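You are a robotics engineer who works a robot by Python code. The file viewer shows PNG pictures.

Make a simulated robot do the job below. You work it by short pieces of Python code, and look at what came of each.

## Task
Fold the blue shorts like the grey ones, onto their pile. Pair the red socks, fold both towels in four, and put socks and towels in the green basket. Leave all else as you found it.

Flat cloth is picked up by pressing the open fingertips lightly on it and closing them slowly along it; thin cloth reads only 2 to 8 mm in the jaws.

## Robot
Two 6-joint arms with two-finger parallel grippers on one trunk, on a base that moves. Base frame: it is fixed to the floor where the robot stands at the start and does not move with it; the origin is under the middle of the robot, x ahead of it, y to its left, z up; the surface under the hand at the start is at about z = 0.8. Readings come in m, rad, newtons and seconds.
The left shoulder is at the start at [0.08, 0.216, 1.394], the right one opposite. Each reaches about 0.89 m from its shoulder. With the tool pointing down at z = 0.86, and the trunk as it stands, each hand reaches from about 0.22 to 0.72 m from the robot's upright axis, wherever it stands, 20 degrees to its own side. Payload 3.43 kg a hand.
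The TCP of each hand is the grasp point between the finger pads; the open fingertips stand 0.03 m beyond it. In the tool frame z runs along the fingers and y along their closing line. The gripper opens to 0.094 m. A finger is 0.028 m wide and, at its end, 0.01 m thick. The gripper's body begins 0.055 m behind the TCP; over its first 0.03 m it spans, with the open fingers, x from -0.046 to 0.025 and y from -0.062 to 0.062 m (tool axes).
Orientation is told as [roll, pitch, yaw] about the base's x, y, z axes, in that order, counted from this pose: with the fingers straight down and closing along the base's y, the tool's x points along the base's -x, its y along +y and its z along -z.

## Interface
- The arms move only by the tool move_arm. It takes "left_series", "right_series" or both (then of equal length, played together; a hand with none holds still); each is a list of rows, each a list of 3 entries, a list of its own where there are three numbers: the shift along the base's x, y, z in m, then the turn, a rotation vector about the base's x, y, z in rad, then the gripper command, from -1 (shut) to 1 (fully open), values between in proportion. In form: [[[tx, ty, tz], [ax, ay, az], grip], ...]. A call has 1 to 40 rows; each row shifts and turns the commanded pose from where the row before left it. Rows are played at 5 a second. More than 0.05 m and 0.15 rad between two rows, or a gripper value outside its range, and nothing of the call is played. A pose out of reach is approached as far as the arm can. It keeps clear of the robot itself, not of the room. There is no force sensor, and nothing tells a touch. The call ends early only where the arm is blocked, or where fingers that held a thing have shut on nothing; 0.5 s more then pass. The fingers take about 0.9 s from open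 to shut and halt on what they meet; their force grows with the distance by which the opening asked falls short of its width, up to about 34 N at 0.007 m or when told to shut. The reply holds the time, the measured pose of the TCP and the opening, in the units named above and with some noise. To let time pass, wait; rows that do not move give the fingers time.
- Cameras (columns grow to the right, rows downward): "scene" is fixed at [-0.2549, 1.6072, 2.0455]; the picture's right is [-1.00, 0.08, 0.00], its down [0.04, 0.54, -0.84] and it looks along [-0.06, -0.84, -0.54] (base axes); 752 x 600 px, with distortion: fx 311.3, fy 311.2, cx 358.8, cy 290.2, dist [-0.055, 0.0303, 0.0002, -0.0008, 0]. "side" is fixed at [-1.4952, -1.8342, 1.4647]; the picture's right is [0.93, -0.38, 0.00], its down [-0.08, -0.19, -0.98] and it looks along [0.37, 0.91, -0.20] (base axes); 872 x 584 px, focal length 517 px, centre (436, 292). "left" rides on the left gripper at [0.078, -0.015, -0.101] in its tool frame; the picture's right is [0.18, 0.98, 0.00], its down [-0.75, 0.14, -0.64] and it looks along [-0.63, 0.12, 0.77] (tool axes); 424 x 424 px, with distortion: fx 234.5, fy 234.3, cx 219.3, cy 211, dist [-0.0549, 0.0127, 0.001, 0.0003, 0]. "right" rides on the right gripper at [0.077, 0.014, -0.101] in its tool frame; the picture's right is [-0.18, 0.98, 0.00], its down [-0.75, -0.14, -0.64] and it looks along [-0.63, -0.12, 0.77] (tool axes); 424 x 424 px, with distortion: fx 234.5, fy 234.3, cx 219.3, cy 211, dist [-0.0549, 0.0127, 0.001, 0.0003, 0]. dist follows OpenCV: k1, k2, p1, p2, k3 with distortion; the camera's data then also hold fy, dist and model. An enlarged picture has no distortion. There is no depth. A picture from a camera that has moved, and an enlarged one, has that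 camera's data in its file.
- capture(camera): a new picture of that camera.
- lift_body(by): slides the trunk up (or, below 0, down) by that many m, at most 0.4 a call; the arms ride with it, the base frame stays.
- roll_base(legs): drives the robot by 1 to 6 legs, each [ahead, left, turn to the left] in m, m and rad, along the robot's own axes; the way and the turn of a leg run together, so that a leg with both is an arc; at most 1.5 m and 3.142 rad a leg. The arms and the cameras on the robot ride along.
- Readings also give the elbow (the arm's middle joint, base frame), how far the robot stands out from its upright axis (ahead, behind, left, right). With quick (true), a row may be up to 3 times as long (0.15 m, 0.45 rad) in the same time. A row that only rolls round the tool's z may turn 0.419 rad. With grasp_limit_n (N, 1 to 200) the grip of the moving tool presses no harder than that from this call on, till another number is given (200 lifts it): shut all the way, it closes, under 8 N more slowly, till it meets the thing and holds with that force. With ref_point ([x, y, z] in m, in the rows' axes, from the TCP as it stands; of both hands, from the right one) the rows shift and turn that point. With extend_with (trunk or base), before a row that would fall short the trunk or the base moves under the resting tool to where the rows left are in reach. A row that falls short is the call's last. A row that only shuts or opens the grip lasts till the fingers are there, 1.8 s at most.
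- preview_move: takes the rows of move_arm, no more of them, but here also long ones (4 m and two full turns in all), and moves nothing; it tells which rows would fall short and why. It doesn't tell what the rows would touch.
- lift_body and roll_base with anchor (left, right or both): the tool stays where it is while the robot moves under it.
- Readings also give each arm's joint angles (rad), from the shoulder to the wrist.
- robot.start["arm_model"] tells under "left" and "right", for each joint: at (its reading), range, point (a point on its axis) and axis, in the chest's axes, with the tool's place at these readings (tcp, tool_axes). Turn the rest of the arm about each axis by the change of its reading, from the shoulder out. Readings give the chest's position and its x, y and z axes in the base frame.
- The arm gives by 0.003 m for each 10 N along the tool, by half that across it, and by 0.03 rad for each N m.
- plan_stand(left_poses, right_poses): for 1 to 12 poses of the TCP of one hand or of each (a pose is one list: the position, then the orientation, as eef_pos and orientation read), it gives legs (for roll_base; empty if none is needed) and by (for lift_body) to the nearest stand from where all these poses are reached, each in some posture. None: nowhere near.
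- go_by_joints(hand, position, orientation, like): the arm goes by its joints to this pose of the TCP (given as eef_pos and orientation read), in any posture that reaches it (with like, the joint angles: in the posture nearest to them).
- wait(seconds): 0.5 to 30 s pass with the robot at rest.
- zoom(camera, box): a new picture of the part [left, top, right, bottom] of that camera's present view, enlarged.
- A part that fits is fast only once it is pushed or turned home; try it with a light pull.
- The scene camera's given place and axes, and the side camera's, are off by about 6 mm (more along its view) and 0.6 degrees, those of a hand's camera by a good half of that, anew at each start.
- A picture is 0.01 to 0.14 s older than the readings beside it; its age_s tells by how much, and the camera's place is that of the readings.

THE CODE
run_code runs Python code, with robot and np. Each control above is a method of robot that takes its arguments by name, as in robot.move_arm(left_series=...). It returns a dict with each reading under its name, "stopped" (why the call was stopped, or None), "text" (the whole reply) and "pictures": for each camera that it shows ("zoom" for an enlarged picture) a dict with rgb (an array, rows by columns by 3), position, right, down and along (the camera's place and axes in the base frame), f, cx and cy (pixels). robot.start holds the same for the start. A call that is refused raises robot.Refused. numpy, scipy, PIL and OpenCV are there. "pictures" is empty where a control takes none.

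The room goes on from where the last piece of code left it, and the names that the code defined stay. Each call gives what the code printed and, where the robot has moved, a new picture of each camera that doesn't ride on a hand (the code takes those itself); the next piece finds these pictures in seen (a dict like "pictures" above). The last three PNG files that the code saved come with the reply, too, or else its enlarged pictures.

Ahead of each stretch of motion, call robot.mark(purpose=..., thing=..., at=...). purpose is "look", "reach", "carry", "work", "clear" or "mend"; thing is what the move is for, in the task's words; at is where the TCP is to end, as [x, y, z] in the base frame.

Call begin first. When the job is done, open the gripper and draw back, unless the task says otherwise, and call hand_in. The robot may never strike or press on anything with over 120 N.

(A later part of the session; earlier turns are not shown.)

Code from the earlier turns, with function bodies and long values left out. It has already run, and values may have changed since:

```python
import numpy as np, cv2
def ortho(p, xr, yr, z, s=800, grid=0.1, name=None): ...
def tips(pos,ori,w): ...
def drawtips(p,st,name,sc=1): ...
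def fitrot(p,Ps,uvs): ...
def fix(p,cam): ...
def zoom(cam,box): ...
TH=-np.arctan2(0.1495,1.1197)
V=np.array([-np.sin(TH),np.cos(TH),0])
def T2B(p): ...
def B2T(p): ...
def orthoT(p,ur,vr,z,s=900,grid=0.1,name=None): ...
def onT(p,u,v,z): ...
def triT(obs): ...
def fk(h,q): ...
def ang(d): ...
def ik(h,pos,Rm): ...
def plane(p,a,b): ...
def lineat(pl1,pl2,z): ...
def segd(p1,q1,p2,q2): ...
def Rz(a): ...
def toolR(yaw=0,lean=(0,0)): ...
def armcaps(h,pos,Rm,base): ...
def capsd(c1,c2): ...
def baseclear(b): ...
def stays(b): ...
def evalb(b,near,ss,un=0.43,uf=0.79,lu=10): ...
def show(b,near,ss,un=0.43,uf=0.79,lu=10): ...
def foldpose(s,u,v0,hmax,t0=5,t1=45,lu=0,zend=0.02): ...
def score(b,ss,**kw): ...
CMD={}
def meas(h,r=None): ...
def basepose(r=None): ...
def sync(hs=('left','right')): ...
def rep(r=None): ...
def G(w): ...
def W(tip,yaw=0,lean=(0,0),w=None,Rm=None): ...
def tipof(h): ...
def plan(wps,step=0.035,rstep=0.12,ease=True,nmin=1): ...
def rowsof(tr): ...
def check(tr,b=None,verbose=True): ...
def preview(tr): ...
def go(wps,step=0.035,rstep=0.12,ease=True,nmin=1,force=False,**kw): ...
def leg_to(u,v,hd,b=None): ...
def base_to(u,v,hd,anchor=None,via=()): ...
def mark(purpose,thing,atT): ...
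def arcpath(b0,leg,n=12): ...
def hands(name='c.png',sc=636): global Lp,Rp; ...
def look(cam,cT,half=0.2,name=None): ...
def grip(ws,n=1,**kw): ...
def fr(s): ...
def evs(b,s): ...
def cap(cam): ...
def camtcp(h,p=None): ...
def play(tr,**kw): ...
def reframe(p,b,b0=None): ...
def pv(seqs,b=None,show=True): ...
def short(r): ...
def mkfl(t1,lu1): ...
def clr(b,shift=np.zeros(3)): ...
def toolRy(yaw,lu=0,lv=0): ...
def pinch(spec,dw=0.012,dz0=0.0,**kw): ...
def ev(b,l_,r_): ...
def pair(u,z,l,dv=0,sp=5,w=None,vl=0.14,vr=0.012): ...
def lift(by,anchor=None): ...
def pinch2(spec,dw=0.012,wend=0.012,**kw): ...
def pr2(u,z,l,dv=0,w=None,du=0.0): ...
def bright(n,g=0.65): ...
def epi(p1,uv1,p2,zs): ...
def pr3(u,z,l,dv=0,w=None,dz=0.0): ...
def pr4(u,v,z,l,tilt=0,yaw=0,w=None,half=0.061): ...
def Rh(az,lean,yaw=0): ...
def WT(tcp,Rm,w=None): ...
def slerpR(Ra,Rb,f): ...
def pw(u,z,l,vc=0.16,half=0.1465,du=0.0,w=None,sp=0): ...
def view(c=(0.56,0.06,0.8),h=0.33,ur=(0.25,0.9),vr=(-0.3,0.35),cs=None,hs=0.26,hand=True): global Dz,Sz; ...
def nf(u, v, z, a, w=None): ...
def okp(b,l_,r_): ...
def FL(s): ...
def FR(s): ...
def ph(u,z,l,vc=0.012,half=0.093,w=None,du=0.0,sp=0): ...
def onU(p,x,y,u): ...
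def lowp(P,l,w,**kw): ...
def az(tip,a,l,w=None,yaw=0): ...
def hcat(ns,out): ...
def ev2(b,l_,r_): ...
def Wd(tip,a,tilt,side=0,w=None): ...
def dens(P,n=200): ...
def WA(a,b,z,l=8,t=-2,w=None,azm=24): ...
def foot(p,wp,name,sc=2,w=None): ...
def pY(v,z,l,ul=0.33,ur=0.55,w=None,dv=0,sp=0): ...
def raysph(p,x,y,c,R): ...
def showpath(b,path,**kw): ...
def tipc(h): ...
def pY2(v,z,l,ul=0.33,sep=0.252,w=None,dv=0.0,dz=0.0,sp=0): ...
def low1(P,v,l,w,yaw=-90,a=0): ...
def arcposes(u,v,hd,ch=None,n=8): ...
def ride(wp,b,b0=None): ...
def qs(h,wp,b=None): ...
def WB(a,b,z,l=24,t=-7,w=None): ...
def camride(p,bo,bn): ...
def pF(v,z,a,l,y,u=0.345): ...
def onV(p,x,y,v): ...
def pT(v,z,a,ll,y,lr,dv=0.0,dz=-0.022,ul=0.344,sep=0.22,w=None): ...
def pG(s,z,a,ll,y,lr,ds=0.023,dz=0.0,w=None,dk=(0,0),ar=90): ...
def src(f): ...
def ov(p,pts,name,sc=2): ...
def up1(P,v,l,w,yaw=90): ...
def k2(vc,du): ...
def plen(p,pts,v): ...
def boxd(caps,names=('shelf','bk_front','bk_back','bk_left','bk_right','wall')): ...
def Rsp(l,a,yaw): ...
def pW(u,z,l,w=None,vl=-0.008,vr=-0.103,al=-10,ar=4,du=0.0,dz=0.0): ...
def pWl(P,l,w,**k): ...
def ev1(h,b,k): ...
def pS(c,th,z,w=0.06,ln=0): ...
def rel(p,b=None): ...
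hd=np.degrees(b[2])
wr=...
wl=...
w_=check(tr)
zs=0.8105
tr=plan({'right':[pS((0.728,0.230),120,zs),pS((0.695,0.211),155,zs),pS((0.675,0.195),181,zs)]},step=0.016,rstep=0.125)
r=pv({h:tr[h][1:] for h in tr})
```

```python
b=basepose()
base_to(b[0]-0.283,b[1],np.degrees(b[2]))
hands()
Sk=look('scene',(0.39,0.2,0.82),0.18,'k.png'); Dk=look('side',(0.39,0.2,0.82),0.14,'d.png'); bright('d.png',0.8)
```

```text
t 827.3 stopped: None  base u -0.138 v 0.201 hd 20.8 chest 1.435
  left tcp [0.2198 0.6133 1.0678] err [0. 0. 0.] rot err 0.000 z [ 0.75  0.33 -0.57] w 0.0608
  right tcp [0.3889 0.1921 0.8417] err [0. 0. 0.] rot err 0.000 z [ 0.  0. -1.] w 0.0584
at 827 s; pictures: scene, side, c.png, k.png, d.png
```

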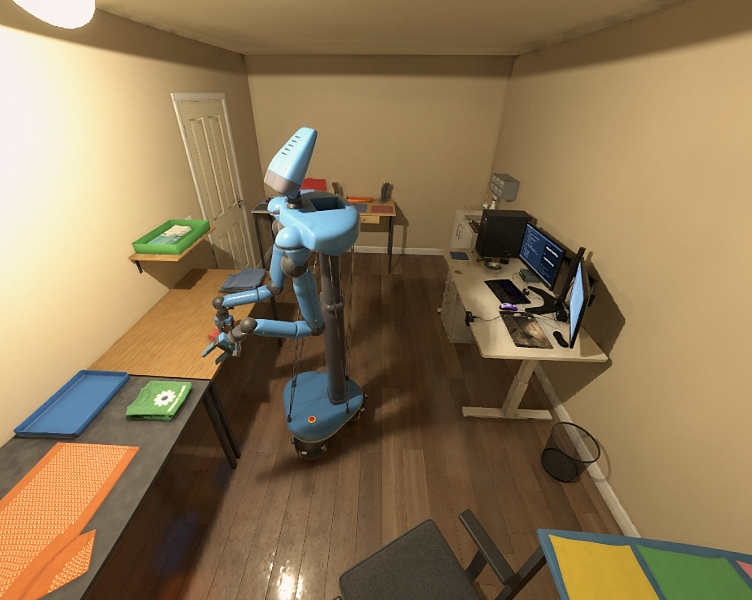

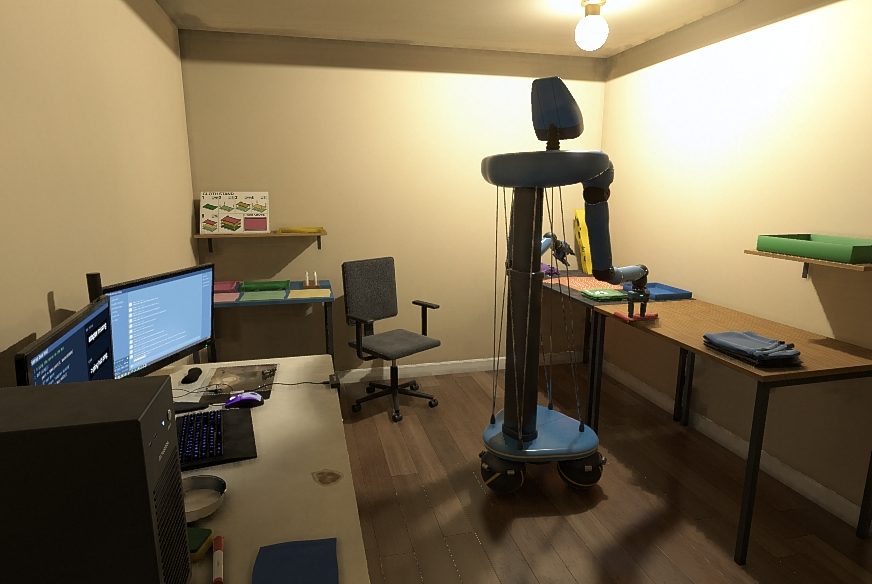

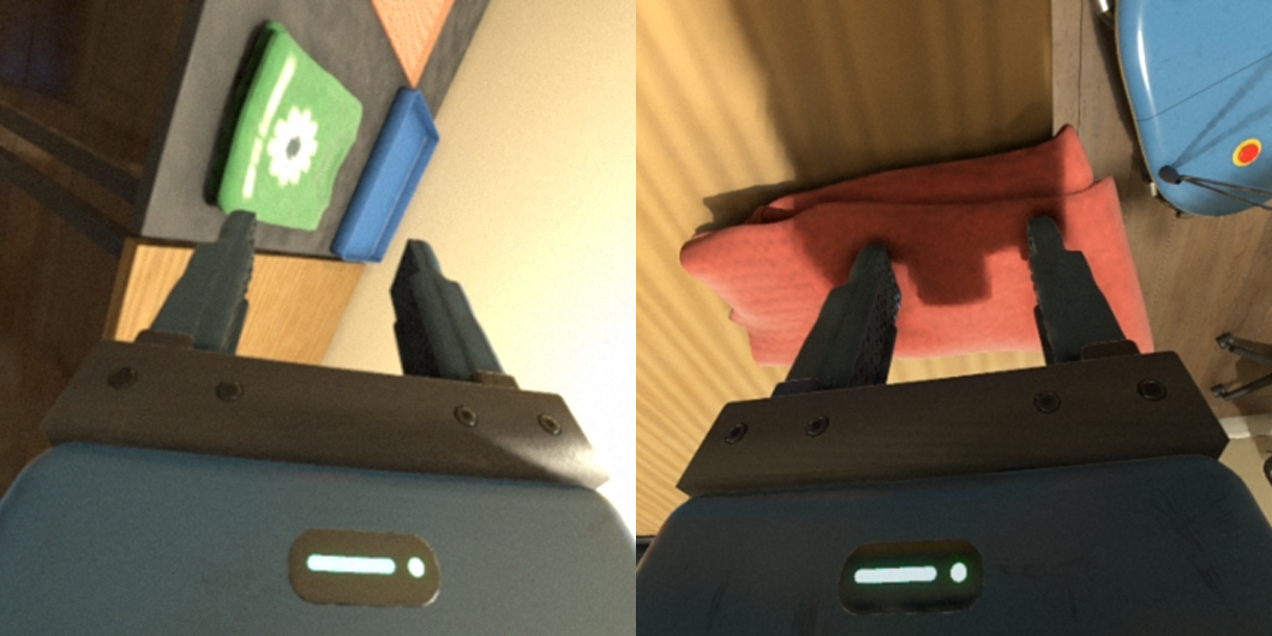

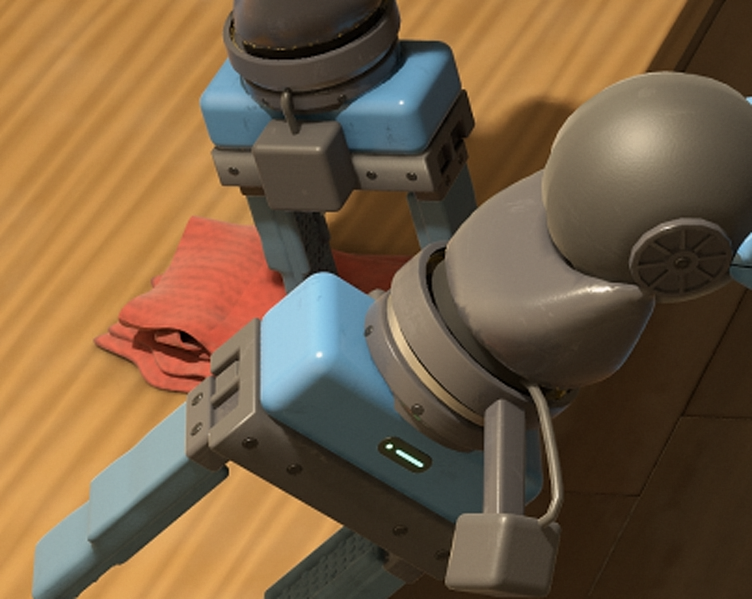

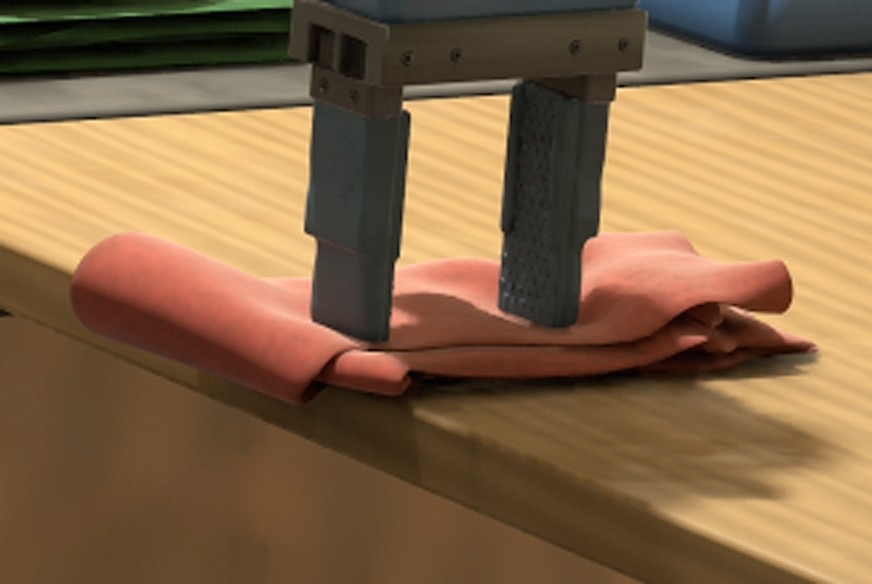

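```python
mark('reach','red socks',(0.315,0.203,0.83))
wr=[pS((0.383,0.193),181,0.811),pS((0.376,0.195),180.5,0.848),low1((0.295,0.856),0.199,28,0.07,90),low1((0.268,0.815),0.202,52,0.078,90),low1((0.276,0.765),0.203,67,0.078,90)]
tr=plan({'right':wr},step=[0.008,0.02,0.03,0.03,0.025],rstep=0.135)
check(tr); r=pv({h:tr[h][1:] for h in tr}); print(short(r))
if not short(r):
    play(tr)
    hands()
    Dk=look('side',(0.36,0.2,0.81),0.14,'d.png'); bright('d.png',0.8)
```

```text
rows 13 {'ml': (0.252, 0), 'mr': (0.32, 3), 'arms': (0.248, 10), 'stay': (0.028, 13), 'box': (0.402, 0), 'low': (0.081, 1)}
every row is in reach
[]
t 830.3 stopped: None  base u -0.138 v 0.201 hd 20.8 chest 1.435
  left tcp [0.2214 0.6132 1.0674] err [ 0.0016 -0.0001 -0.0004] rot err 0.003 z [ 0.75  0.33 -0.57] w 0.0608
  right tcp [0.2652 0.2033 0.8124] err [ 0.0016  0.0003 -0.0002] rot err 0.006 z [ 0.92 -0.   -0.39] w 0.0784
at 830 s; pictures: scene, side, c.png, d.png
```

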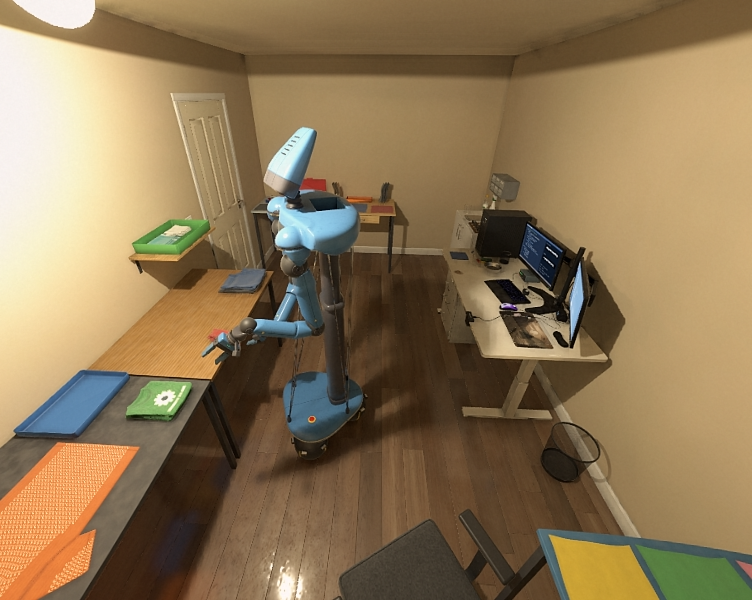

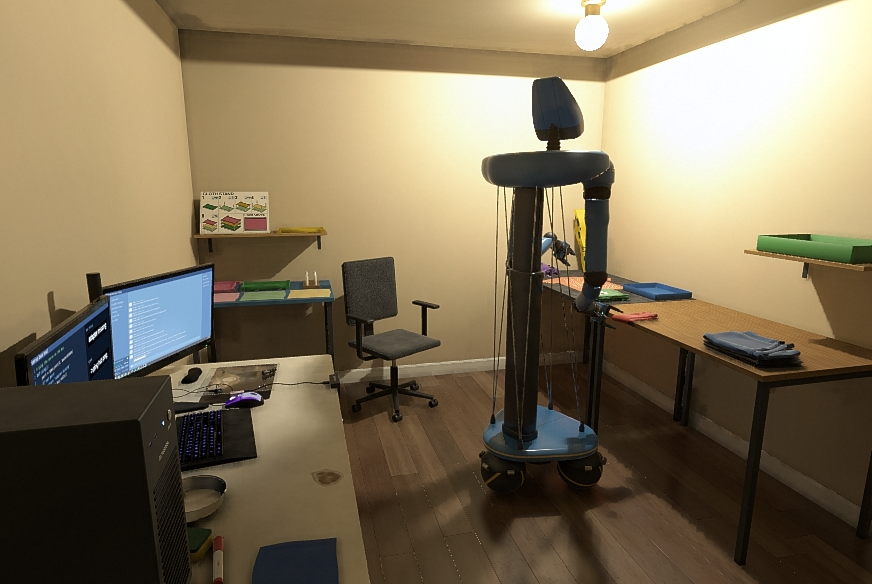

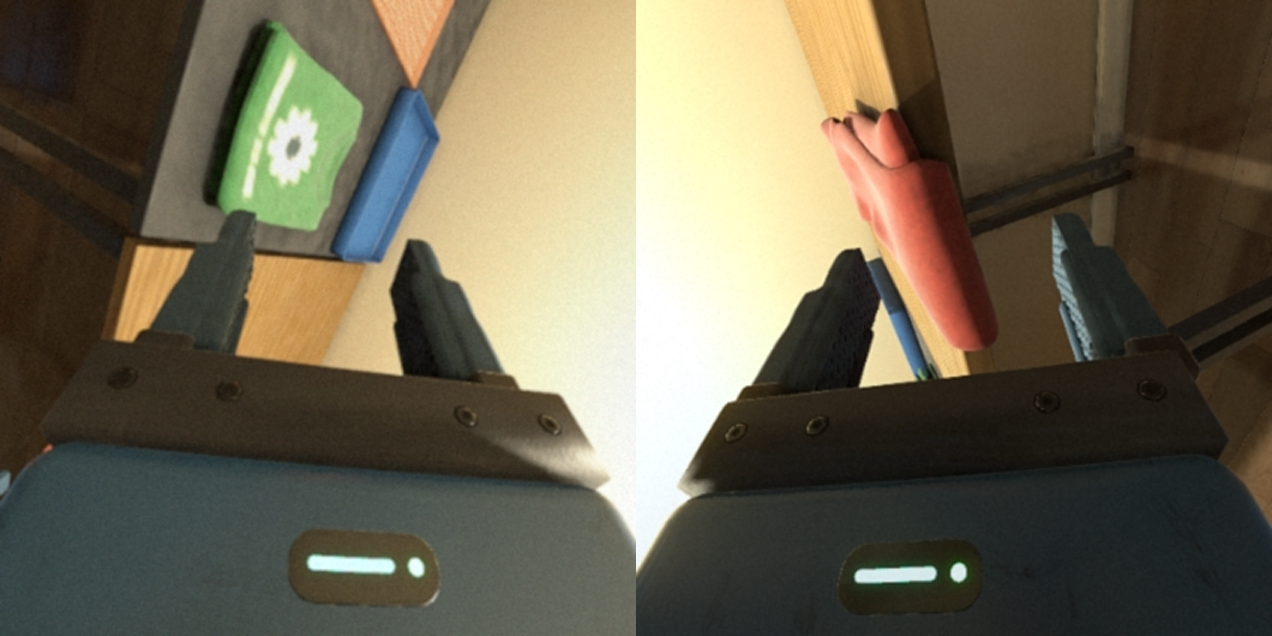

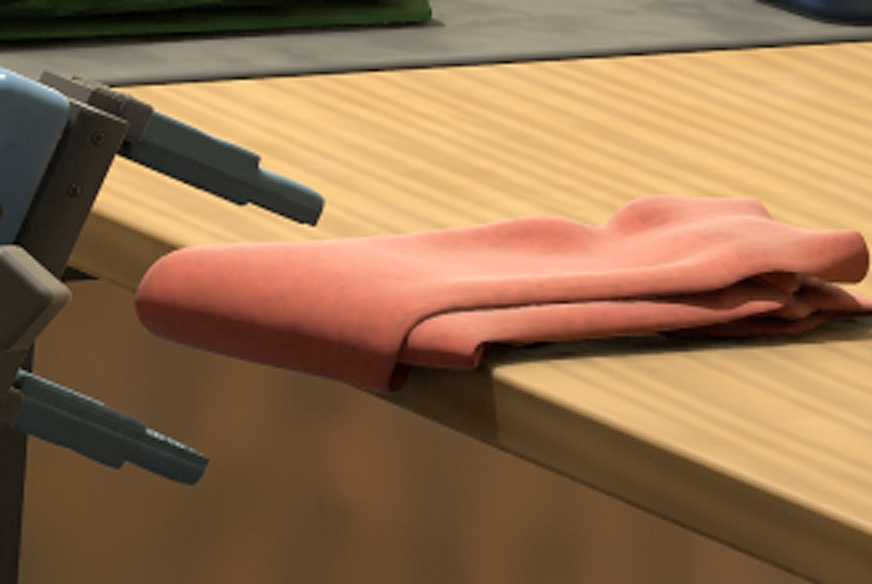

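```python
print('outer corner',triT([(Rp,(947-636)/1.5,165/1.5),(Dk,392,390)]))
print('inner corner',triT([(Rp,(893-636)/1.5,110/1.5),(Dk,477,362)]))
print('heel',triT([(Rp,(985-636)/1.5,345/1.5),(Dk,138,305)]))
sync()
wr=[low1(P,0.203,l,w,90) for P,l,w in [((0.333,0.764),68,0.078),((0.337,0.778),69,0.068),((0.335,0.793),70,0.056),((0.337,0.804),70,0.045)]]
tr=plan({'right':wr},step=[0.025,0.011,0.011,0.009])
check(tr); r=pv({h:tr[h][1:] for h in tr}); print(short(r))
```

```text
outer corner (array([0.3273, 0.1733, 0.7863]), array([0.0009, 0.0009]))
inner corner (array([0.3382, 0.1471, 0.8015]), array([0.0008, 0.0008]))
heel (array([0.2856, 0.2493, 0.7985]), array([0.0001, 0.0001]))
rows 6 {'ml': (0.256, 6), 'mr': (0.784, 3), 'arms': (0.269, 0), 'stay': (0.028, 0), 'box': (0.568, 6), 'low': (0.067, 3)}
every row is in reach
[]
at 830 s; pictures: scene, side
```

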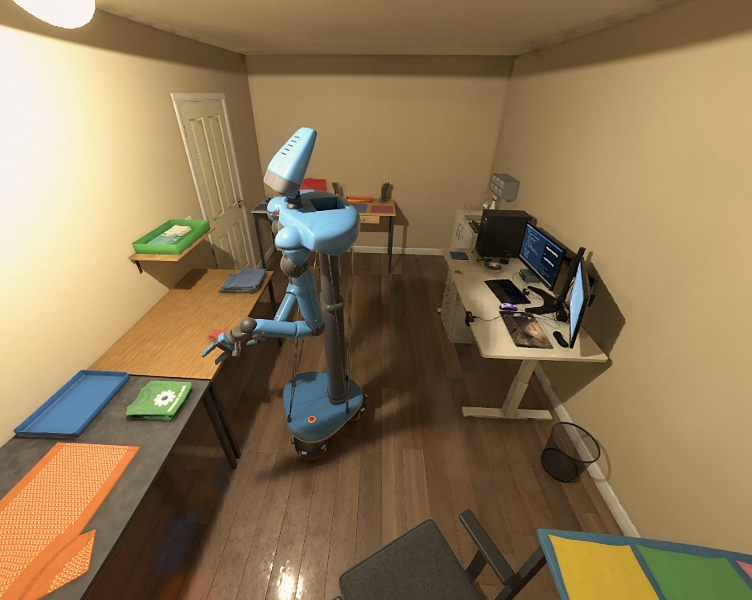

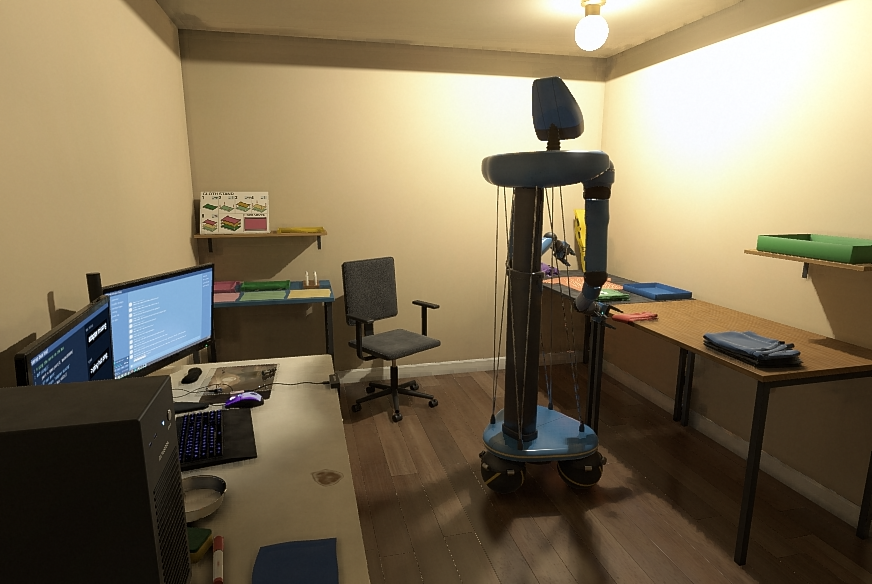

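```python
play(tr)
grip({'right':0.0},grasp_limit_n=14)
hands()
Dk=look('side',(0.38,0.2,0.82),0.15,'d.png'); bright('d.png',0.8)
```

```text
t 832.2 stopped: None  base u -0.138 v 0.201 hd 20.8 chest 1.435
  left tcp [0.2213 0.6131 1.0674] err [-0.0001 -0.0001  0.    ] rot err 0.000 z [ 0.75  0.33 -0.57] w 0.0608
  right tcp [0.3165 0.2026 0.8346] err [-0.     -0.0004 -0.0008] rot err 0.010 z [ 0.94  0.   -0.34] w 0.0544
t 834.7 stopped: None  base u -0.138 v 0.201 hd 20.8 chest 1.435
  left tcp [0.2214 0.6132 1.0673] err [ 0.      0.     -0.0001] rot err 0.000 z [ 0.75  0.33 -0.57] w 0.0608
  right tcp [0.3162 0.2028 0.8348] err [-0.0003 -0.0002 -0.0006] rot err 0.010 z [ 0.94  0.   -0.34] w 0.0096
at 835 s; pictures: scene, side, c.png, d.png
```

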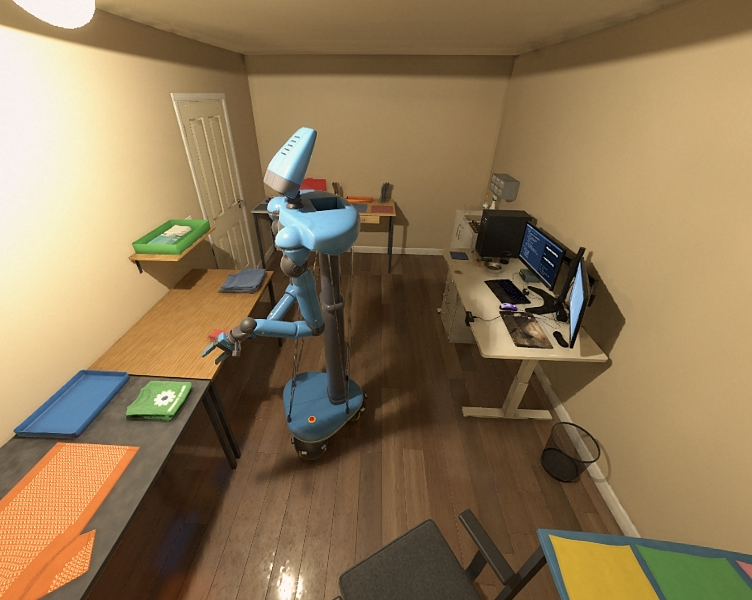

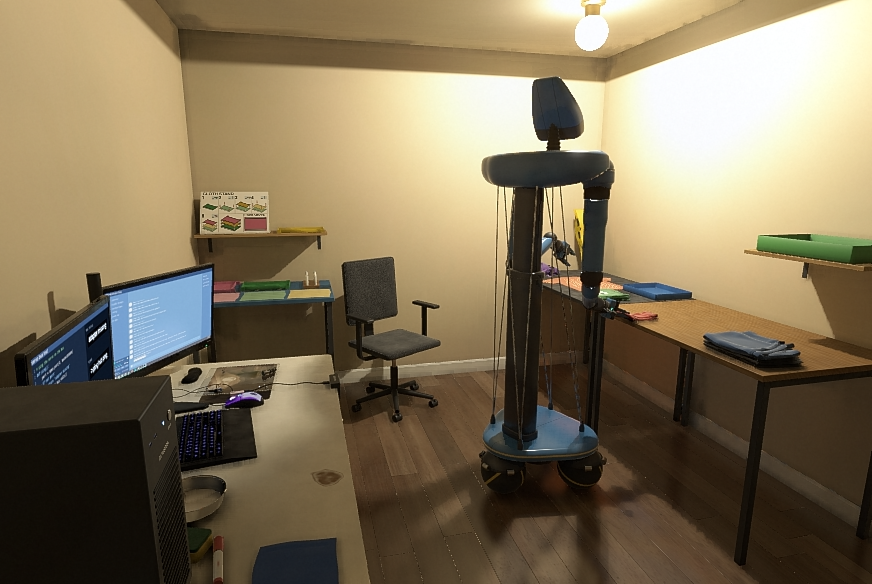

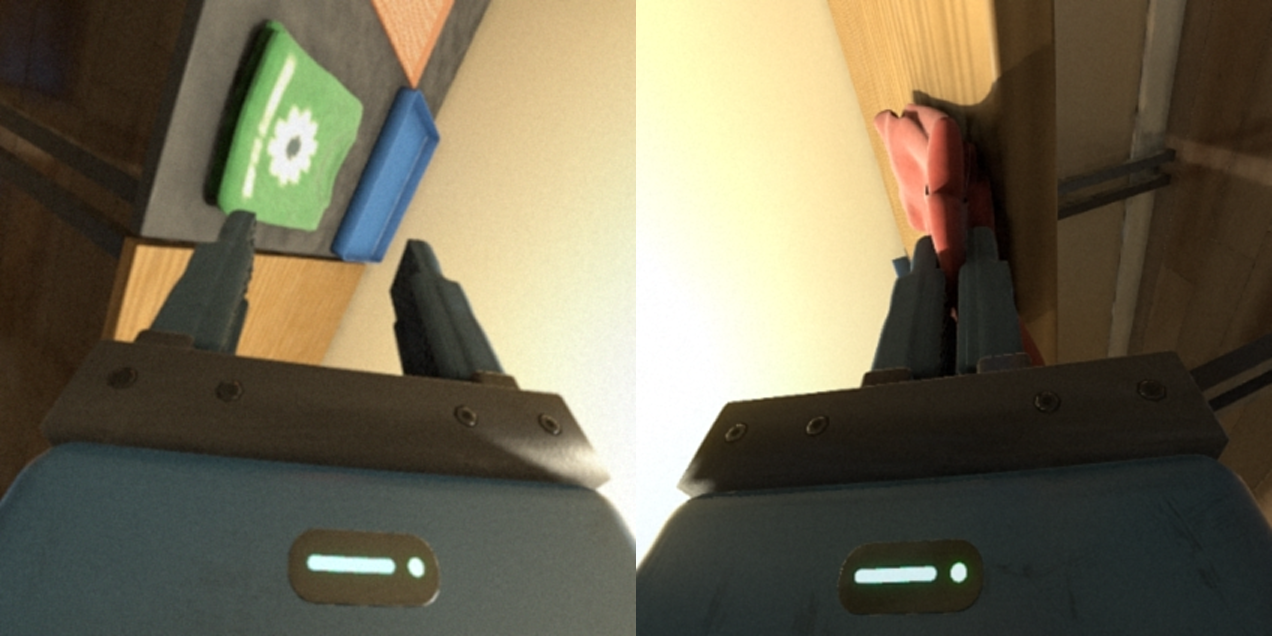

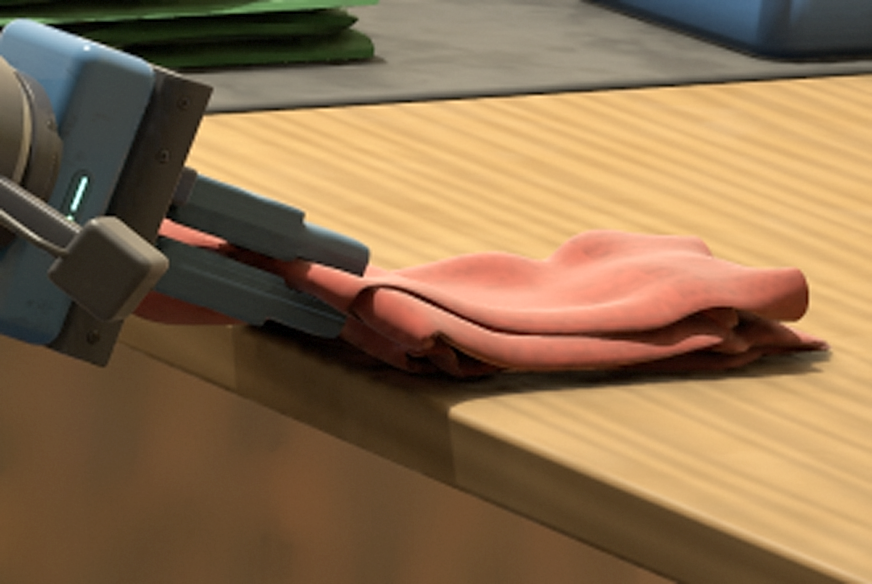

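```python
bB=(0.146,-0.272,np.radians(-5),1.435); b=basepose()
tgt=az((0.815,-0.195,1.44),68,68,None,90)
car=ride(tgt,b,bB); ct=car[0]+0.03*car[1][:,2]; print(ct, np.degrees(np.arctan2(car[1][1,2],car[1][0,2])))
mark('carry','red socks',(0.833,-0.33,1.23))
wr=[az((0.372,0.203,0.885),0,66,None,90),az((0.41,0.207,0.965),4,63,None,90),az((0.435,0.28,1.10),28,63,None,90),az((0.44,0.43,1.28),62,66,None,90),car]
tr=plan({'right':wr},step=[0.022,0.028,0.04,0.042,0.042],rstep=0.12)
w_=check(tr); r=pv({h:tr[h][1:] for h in tr}); print(short(r))
for x in arcposes(0.146,-0.272,-5,n=6):
    print(np.round(x,2),ev2(x,ride(CMD['left'],x),ride(car,x)),round(baseclear(x),3),(lambda k:(k[0]+0.03*k[1][:,2]).round(2))(ride(car,x)))
```

```text
[0.4313 0.5609 1.44  ] 93.78306295257532
rows 22 {'ml': (0.256, 22), 'mr': (0.285, 13), 'arms': (0.267, 16), 'stay': (0.039, 10), 'box': (0.413, 12), 'low': (0.079, 1)}
every row is in reach
[]
[-0.14  0.2   0.36  1.44] {'m': (0.26, 0.39), 'arms': 0.287, 'stay': (0.14, 0.084), 'box': (0.804, 0.494), 'low': (0.305, 0.425)} 0.332 [0.43 0.56 1.44]
[-0.08  0.13  0.29  1.44] {'m': (0.26, 0.39), 'arms': 0.287, 'stay': (0.14, 0.084), 'box': (0.69, 0.393), 'low': (0.262, 0.42)} 0.27 [0.52 0.45 1.44]
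[-0.02  0.06  0.21  1.44] {'m': (0.26, 0.39), 'arms': 0.287, 'stay': (0.14, 0.084), 'box': (0.56, 0.301), 'low': (0.242, 0.42)} 0.236 [0.6  0.33 1.44]
[ 0.03 -0.02  0.14  1.44] {'m': (0.26, 0.39), 'arms': 0.287, 'stay': (0.14, 0.084), 'box': (0.43, 0.218), 'low': (0.24, 0.377)} 0.182 [0.67 0.2  1.44]
[ 0.08 -0.1   0.06  1.44] {'m': (0.26, 0.39), 'arms': 0.287, 'stay': (0.14, 0.084), 'box': (0.303, 0.178), 'low': (0.24, 0.349)} 0.133 [0.73 0.08 1.44]
[ 0.11 -0.19 -0.01  1.44] {'m': (0.26, 0.39), 'arms': 0.287, 'stay': (0.14, 0.084), 'box': (0.183, 0.154), 'low': (0.24, 0.345)} 0.09 [ 0.78 -0.06  1.44]
[ 0.15 -0.27 -0.09  1.44] {'m': (0.26, 0.39), 'arms': 0.287, 'stay': (0.14, 0.084), 'box': (0.097, 0.137), 'low': (0.24, 0.345)} 0.027 [ 0.82 -0.2   1.44]
at 835 s; pictures: scene, side
```

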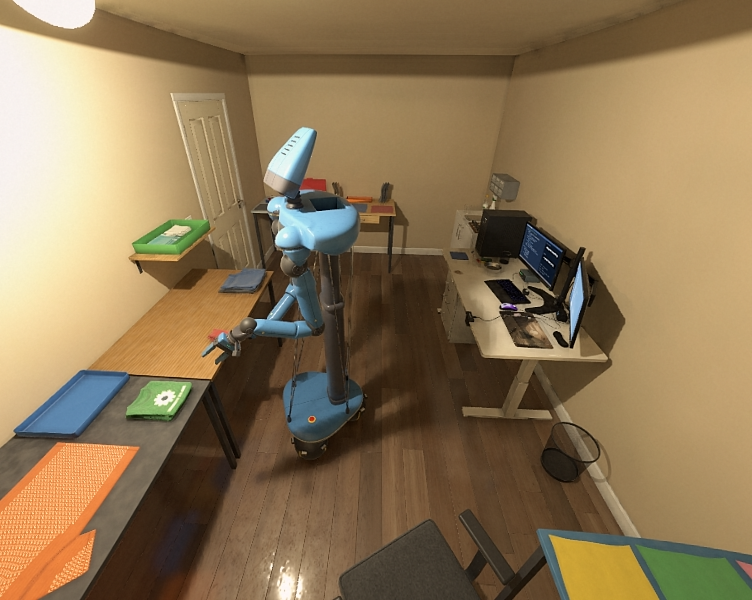

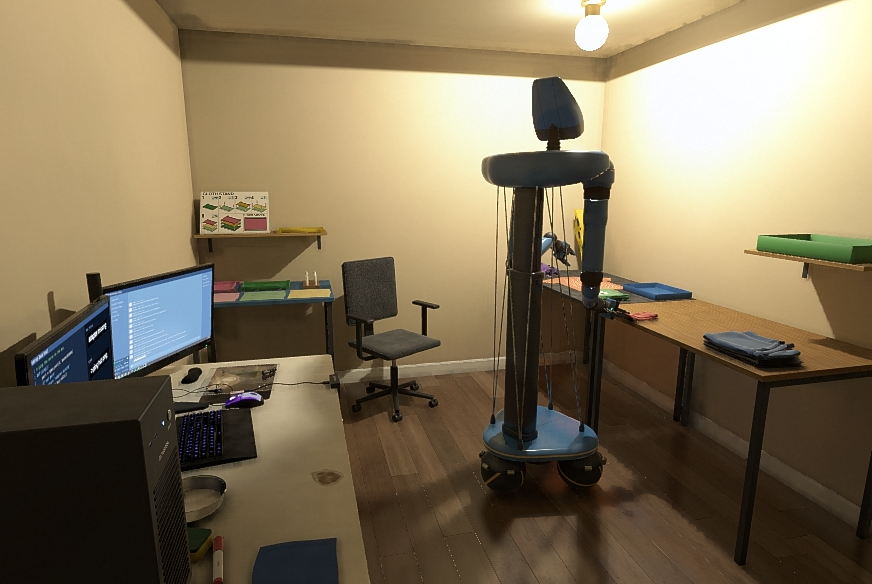

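```python
tr=plan({'right':wr[:2]+[az((0.42,0.215,0.995),8,63,None,90)]},step=[0.022,0.028,0.028])
check(tr); play(tr)
hands()
Dk=look('side',(0.42,0.21,0.91),0.16,'d.png'); bright('d.png',0.8)
```

```text
rows 9 {'ml': (0.256, 9), 'mr': (0.521, 9), 'arms': (0.279, 4), 'stay': (0.041, 0), 'box': (0.442, 9), 'low': (0.079, 1)}
t 836.9 stopped: None  base u -0.138 v 0.201 hd 20.8 chest 1.435
  left tcp [0.2213 0.6131 1.0674] err [-0.0001 -0.0001  0.    ] rot err 0.000 z [ 0.75  0.33 -0.57] w 0.0608
  right tcp [0.3932 0.2109 1.0083] err [-0.0003 -0.0004 -0.0003] rot err 0.003 z [ 0.88  0.12 -0.45] w 0.0092
at 838 s; pictures: scene, side, c.png, d.png
```

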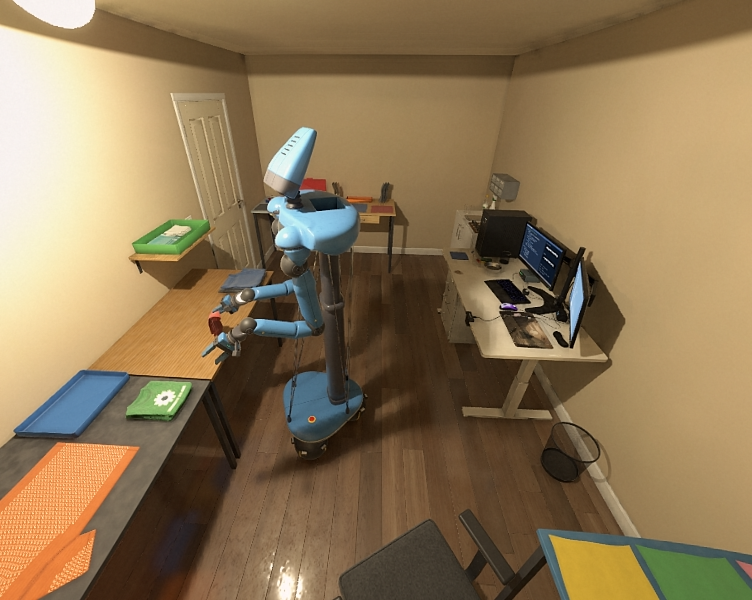

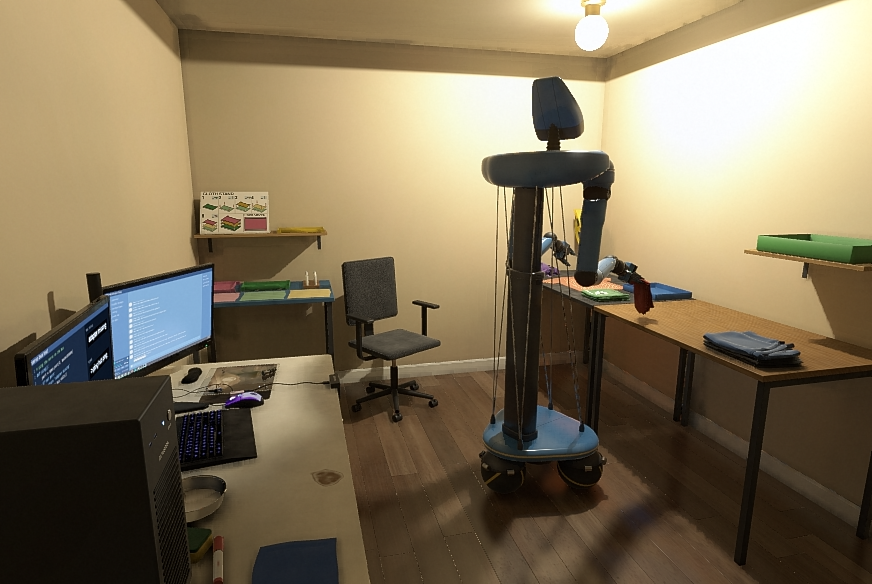

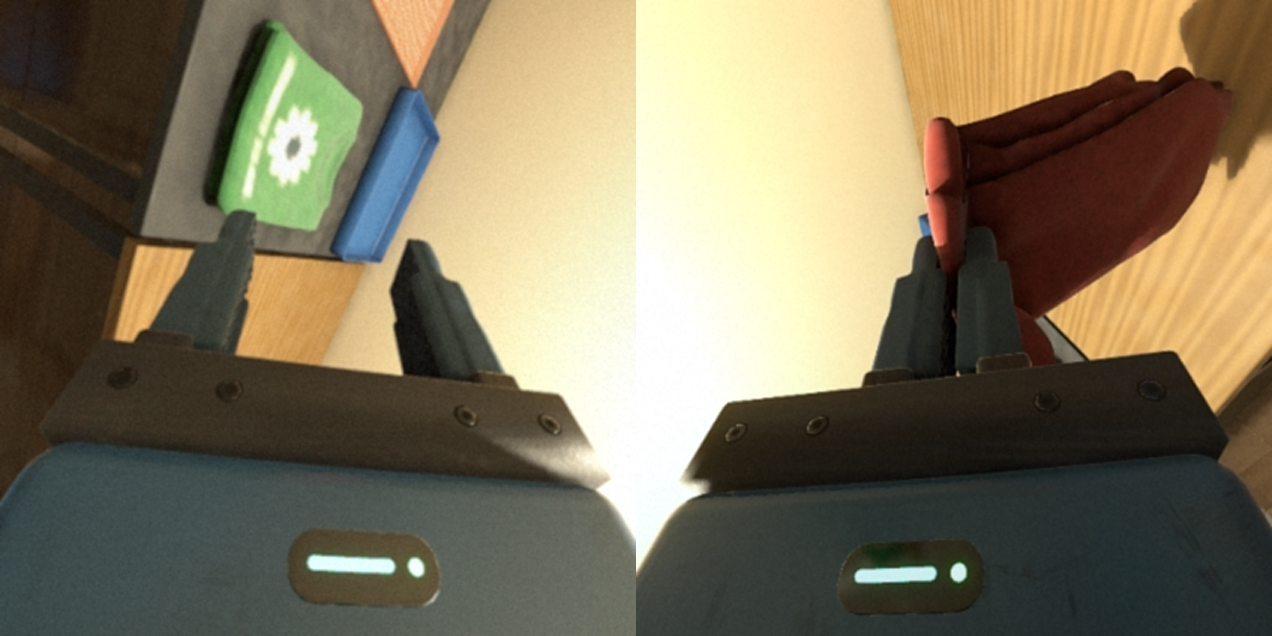

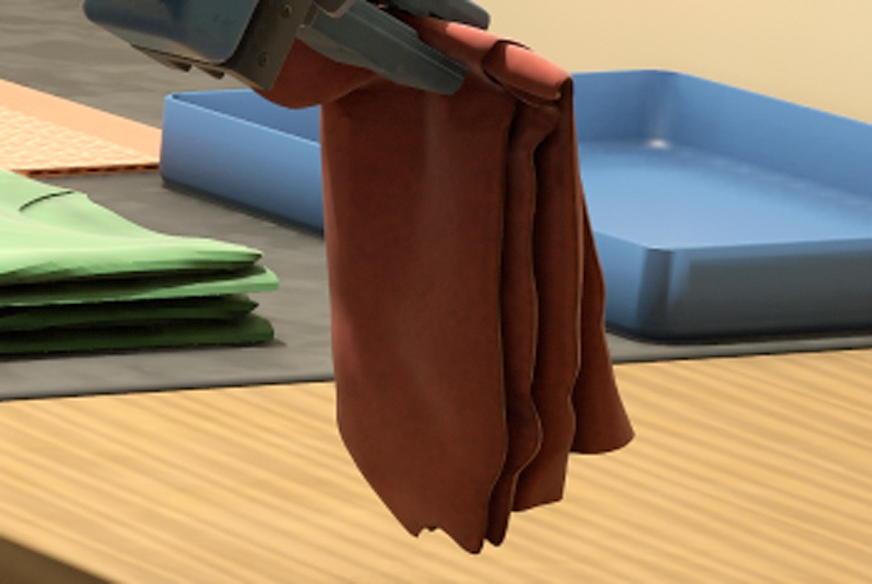

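```python
print('toe',triT([(Rp,(1215-636)/1.5,83/1.5),(Dk,478,552)]),'inner cuff',triT([(Rp,(1180-636)/1.5,70/1.5),(Dk,562,498)]),'outer cuff',triT([(Rp,(1124-636)/1.5,73/1.5),(Dk,633,437)]),'ear',triT([(Rp,(940-636)/1.5,120/1.5),(Dk,565,85)]), tipc('right'))
tr=plan({'right':[az((0.435,0.29,1.11),30,63,None,90),wr[3],car]},step=0.042,rstep=0.12)
w_=check(tr); r=pv({h:tr[h][1:] for h in tr}); print(short(r))
if not short(r):
    play(tr)
    base_to(0.146,-0.272,-5)
    hands()
    Sz=look('scene',(0.84,-0.25,1.3),0.28,'s.png')
```

```text
toe (array([0.4316, 0.1847, 0.8256]), array([0.0048, 0.0048])) inner cuff (array([0.4475, 0.1743, 0.8442]), array([0.0015, 0.0015])) outer cuff (array([0.4711, 0.1747, 0.8626]), array([0.0041, 0.0041])) ear (array([0.425 , 0.1592, 0.9909]), array([0.0002, 0.0002])) [0.42  0.215 0.995]
rows 15 {'ml': (0.256, 15), 'mr': (0.29, 5), 'arms': (0.267, 8), 'stay': (0.038, 3), 'box': (0.415, 5), 'low': (0.173, 0)}
every row is in reach
[]
t 841.9 stopped: None  base u -0.138 v 0.201 hd 20.8 chest 1.435
  left tcp [0.2215 0.6133 1.0672] err [ 0.0001  0.0001 -0.0002] rot err 0.000 z [ 0.75  0.33 -0.57] w 0.0608
  right tcp [0.4324 0.5329 1.4508] err [-0.0007 -0.0002 -0.0004] rot err 0.004 z [-0.06  0.93 -0.37] w 0.0088
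t 846.1 stopped: None  base u 0.152 v -0.275 hd -4.4 chest 1.435
  left tcp [ 0.6528 -0.0575  1.0672] err [0. 0. 0.] rot err 0.000 z [ 0.82 -0.03 -0.57] w 0.0608
  right tcp [ 0.8087 -0.2222  1.4506] err [0. 0. 0.] rot err 0.000 z [ 0.34  0.86 -0.37] w 0.0088
at 848 s; pictures: scene, side, c.png, s.png
```

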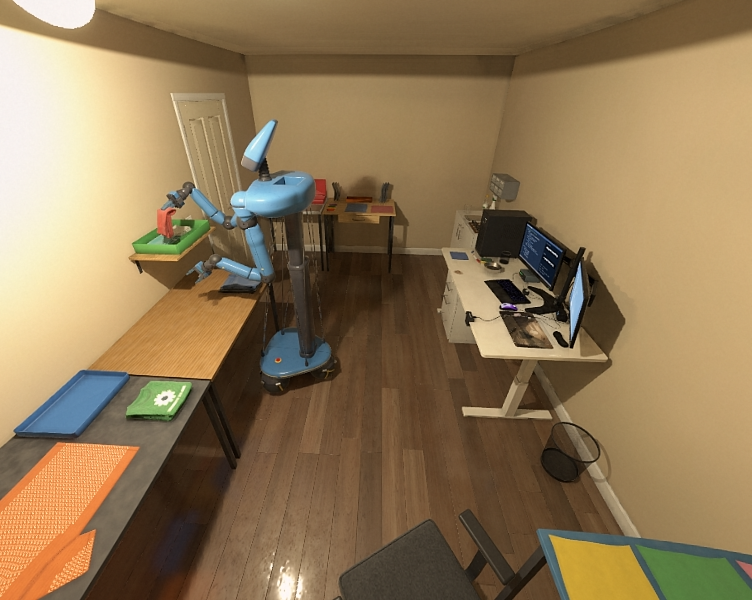

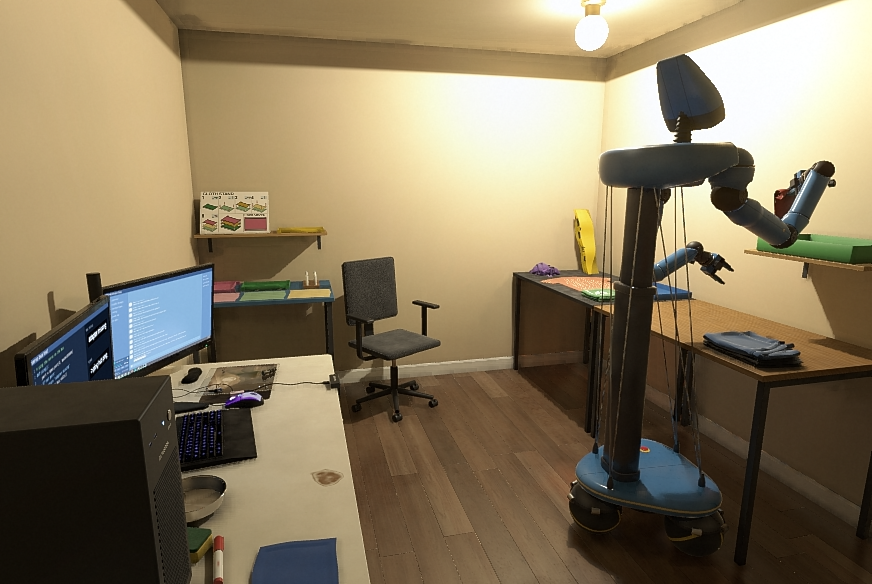

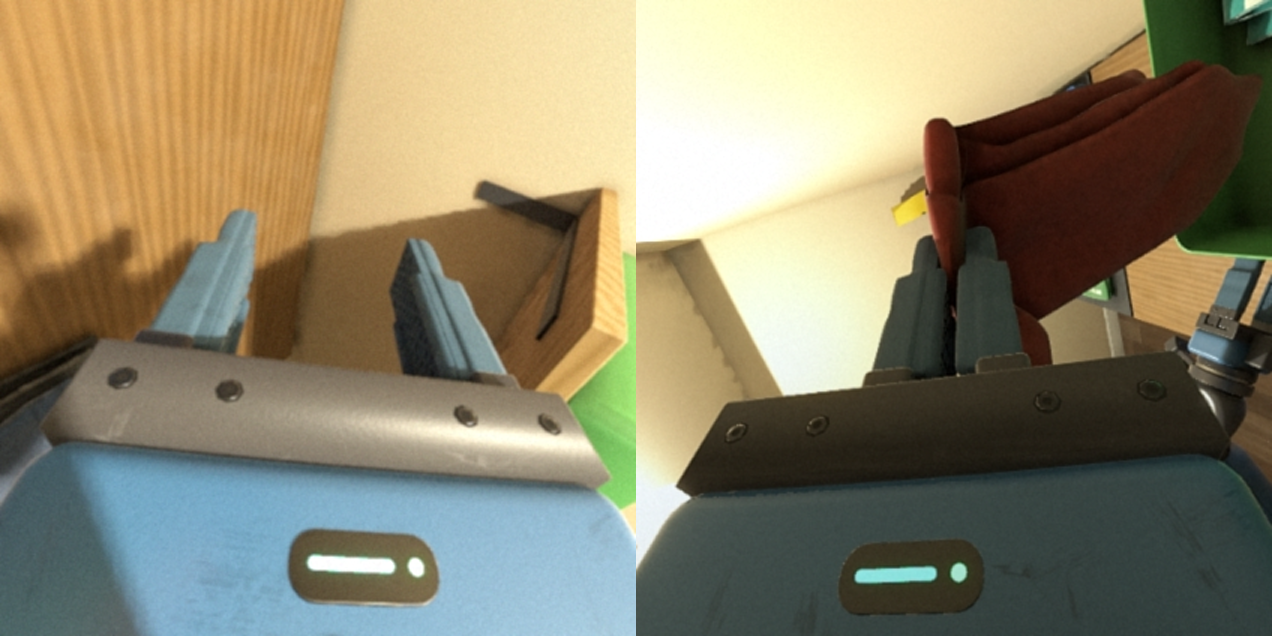

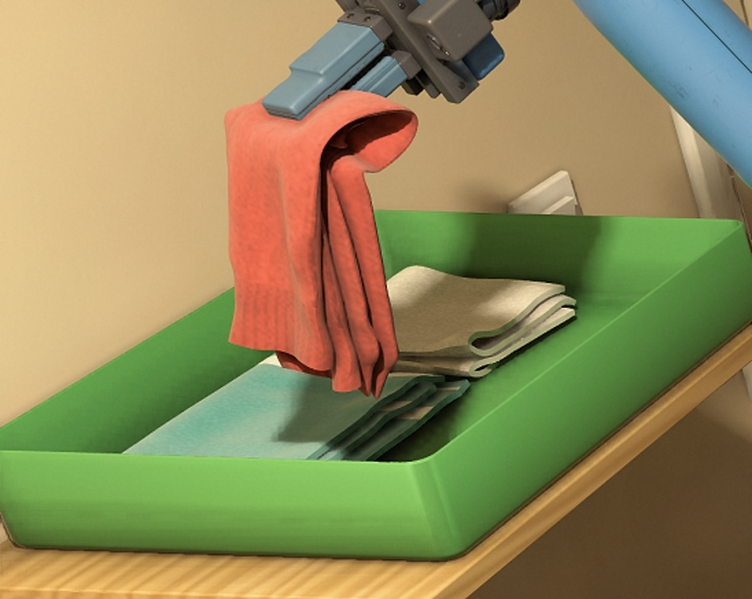

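```python
U=0.822
wr=[az((U,-0.183,1.395),85,66,None,90),az((U,-0.193,1.348),88,63,None,90),az((U,-0.235,1.303),88,61,None,90),az((U,-0.285,1.258),88,59,None,90),az((U,-0.328,1.222),88,57,None,90),az((U,-0.346,1.208),88,56,None,90)]
tr=plan({'right':wr},step=[0.025,0.02,0.018,0.018,0.016,0.014],rstep=0.1)
w_=check(tr); r=pv({h:tr[h][1:] for h in tr}); print(short(r))
b=basepose()
for k in wr+[az((U,-0.385,1.212),88,54,0.034,90),az((U,-0.392,1.26),82,56,0.034,90),az((0.80,-0.39,1.33),60,60,0.034,90)]: print(ev1('right',b,k))
```

```text
Traceback (most recent call last):
  File "code316", line 4, in <module>
    w_=check(tr); r=pv({h:tr[h][1:] for h in tr}); print(short(r))
  File "code21", line 61, in check
    b=b or basepose(); N=len(next(iter(tr.values()))); worst=dict(ml=(9,0),mr=(9,0),arms=(9,0),stay=(9,0),box=(9,0),low=(9,0))
           ~~~~~~~~^^
  File "code21", line 10, in basepose
    r=r or ST['r']; x,y,a=r['robot x, y, heading']; p=B2T([x,y,0])
                                                      ~~~^^^^^^^^^
  File "code12", line 12, in B2T
    def B2T(p): p=np.asarray(p,float); return np.stack([p@U,p@V,p[...,2]],-1)
                                                        ~^~
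ValueError: matmul: Input operand 1 does not have enough dimensions (has 0, gufunc core with signature (n?,k),(k,m?)->(n?,m?) requires 1)
at 848 s; pictures: none, as the robot has not moved
```

```python
print(V,TH)
U=np.array([V[1],-V[0],0.0]); print(U, basepose(), B2T(T2B(np.array([0.8,-0.2,1.3]))))
uS=0.822
tr=plan({'right':wr},step=[0.025,0.02,0.018,0.018,0.016,0.014],rstep=0.1)
w_=check(tr); r=pv({h:tr[h][1:] for h in tr}); print(short(r))
b=basepose()
for k in wr+[az((uS,-0.385,1.212),88,54,0.034,90),az((uS,-0.392,1.26),82,56,0.034,90),az((0.80,-0.39,1.33),60,60,0.034,90)]: print(ev1('right',b,k))
```

```text
[0.1323 0.9912 0.    ] -0.13273287717169335
[ 0.9912 -0.1323  0.    ] (0.15215713107800208, -0.27518353414060165, -0.07726712282830664, 1.435) [ 0.8 -0.2  1.3]
rows 19 {'ml': (0.256, 19), 'mr': (0.153, 19), 'arms': (0.259, 8), 'stay': (0.084, 19), 'box': (0.011, 19), 'low': (0.24, 0)}
every row is in reach
[]
{'m': 0.33, 'stay': 0.084, 'box': 0.11, 'low': 0.364, 'q': array([ 0.24,  1.09,  1.23,  1.1 ,  1.68, -2.36])}
{'m': 0.29, 'stay': 0.084, 'box': 0.085, 'low': 0.352, 'q': array([ 0.23,  1.06,  1.18,  1.09,  1.72, -2.47])}
{'m': 0.25, 'stay': 0.084, 'box': 0.049, 'low': 0.327, 'q': array([ 0.17,  0.98,  1.2 ,  1.08,  1.76, -2.54])}
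{'m': 0.2, 'stay': 0.084, 'box': 0.021, 'low': 0.307, 'q': array([ 0.09,  0.92,  1.21,  1.08,  1.81, -2.64])}
{'m': 0.17, 'stay': 0.084, 'box': 0.012, 'low': 0.296, 'q': array([ 0.03,  0.88,  1.18,  1.06,  1.84, -2.73])}
{'m': 0.15, 'stay': 0.084, 'box': 0.011, 'low': 0.293, 'q': array([ 0.  ,  0.87,  1.16,  1.04,  1.85, -2.77])}
{'m': 0.09, 'stay': 0.084, 'box': 0.011, 'low': 0.301, 'q': array([-0.05,  0.9 ,  1.15,  1.03,  1.92, -2.79])}
{'m': 0.1, 'stay': 0.084, 'box': 0.016, 'low': 0.301, 'q': array([-0.07,  0.9 ,  1.29,  1.07,  1.91, -2.61])}
{'m': 0.2, 'stay': 0.084, 'box': 0.062, 'low': 0.267, 'q': array([-0.07,  0.78,  1.77,  0.98,  1.81, -2.13])}
at 849 s; pictures: scene, side
```

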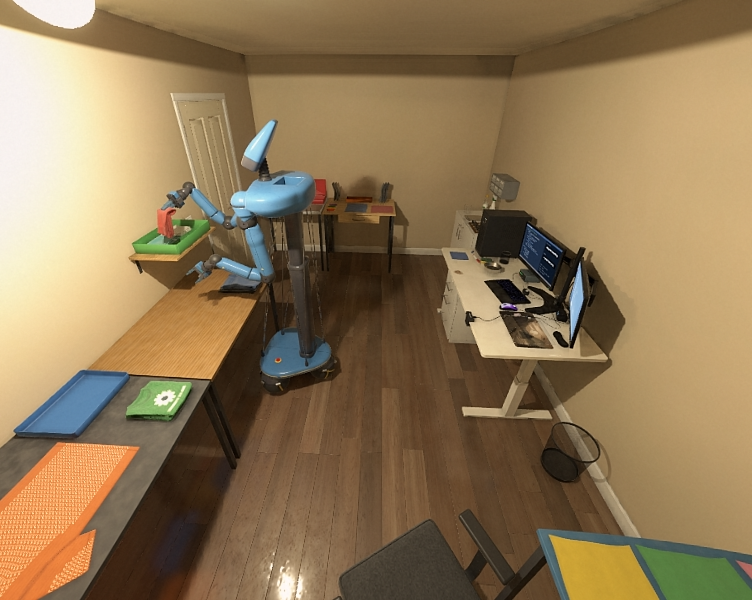

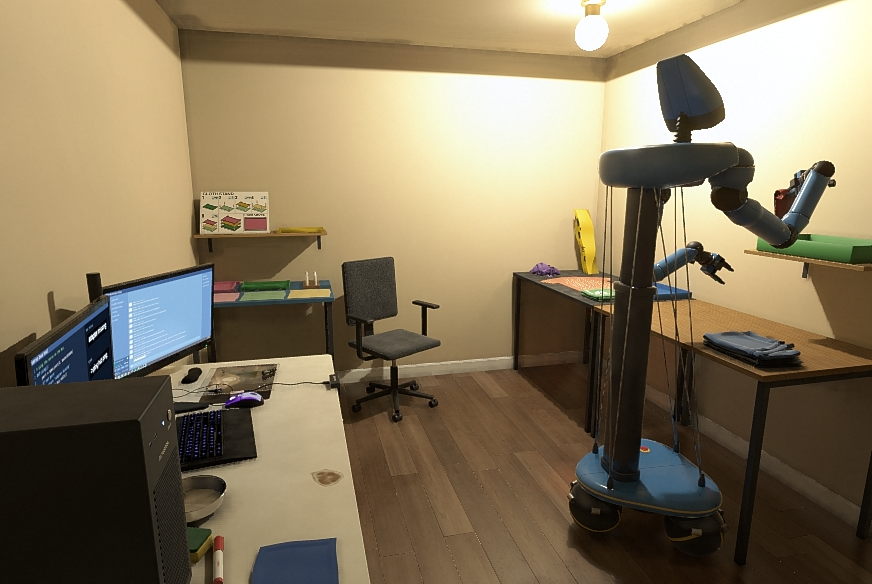

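```python
play(tr)
hands()
Sz=look('scene',(0.84,-0.29,1.22),0.22,'s.png')
```

```text
t 853.1 stopped: None  base u 0.152 v -0.275 hd -4.4 chest 1.435
  left tcp [ 0.6524 -0.0565  1.0672] err [-0.0003  0.0011  0.    ] rot err 0.002 z [ 0.82 -0.03 -0.57] w 0.0608
  right tcp [ 0.8204 -0.3696  1.2248] err [-0.0007  0.0013  0.    ] rot err 0.006 z [ 0.03  0.83 -0.56] w 0.0088
at 853 s; pictures: scene, side, c.png, s.png
```

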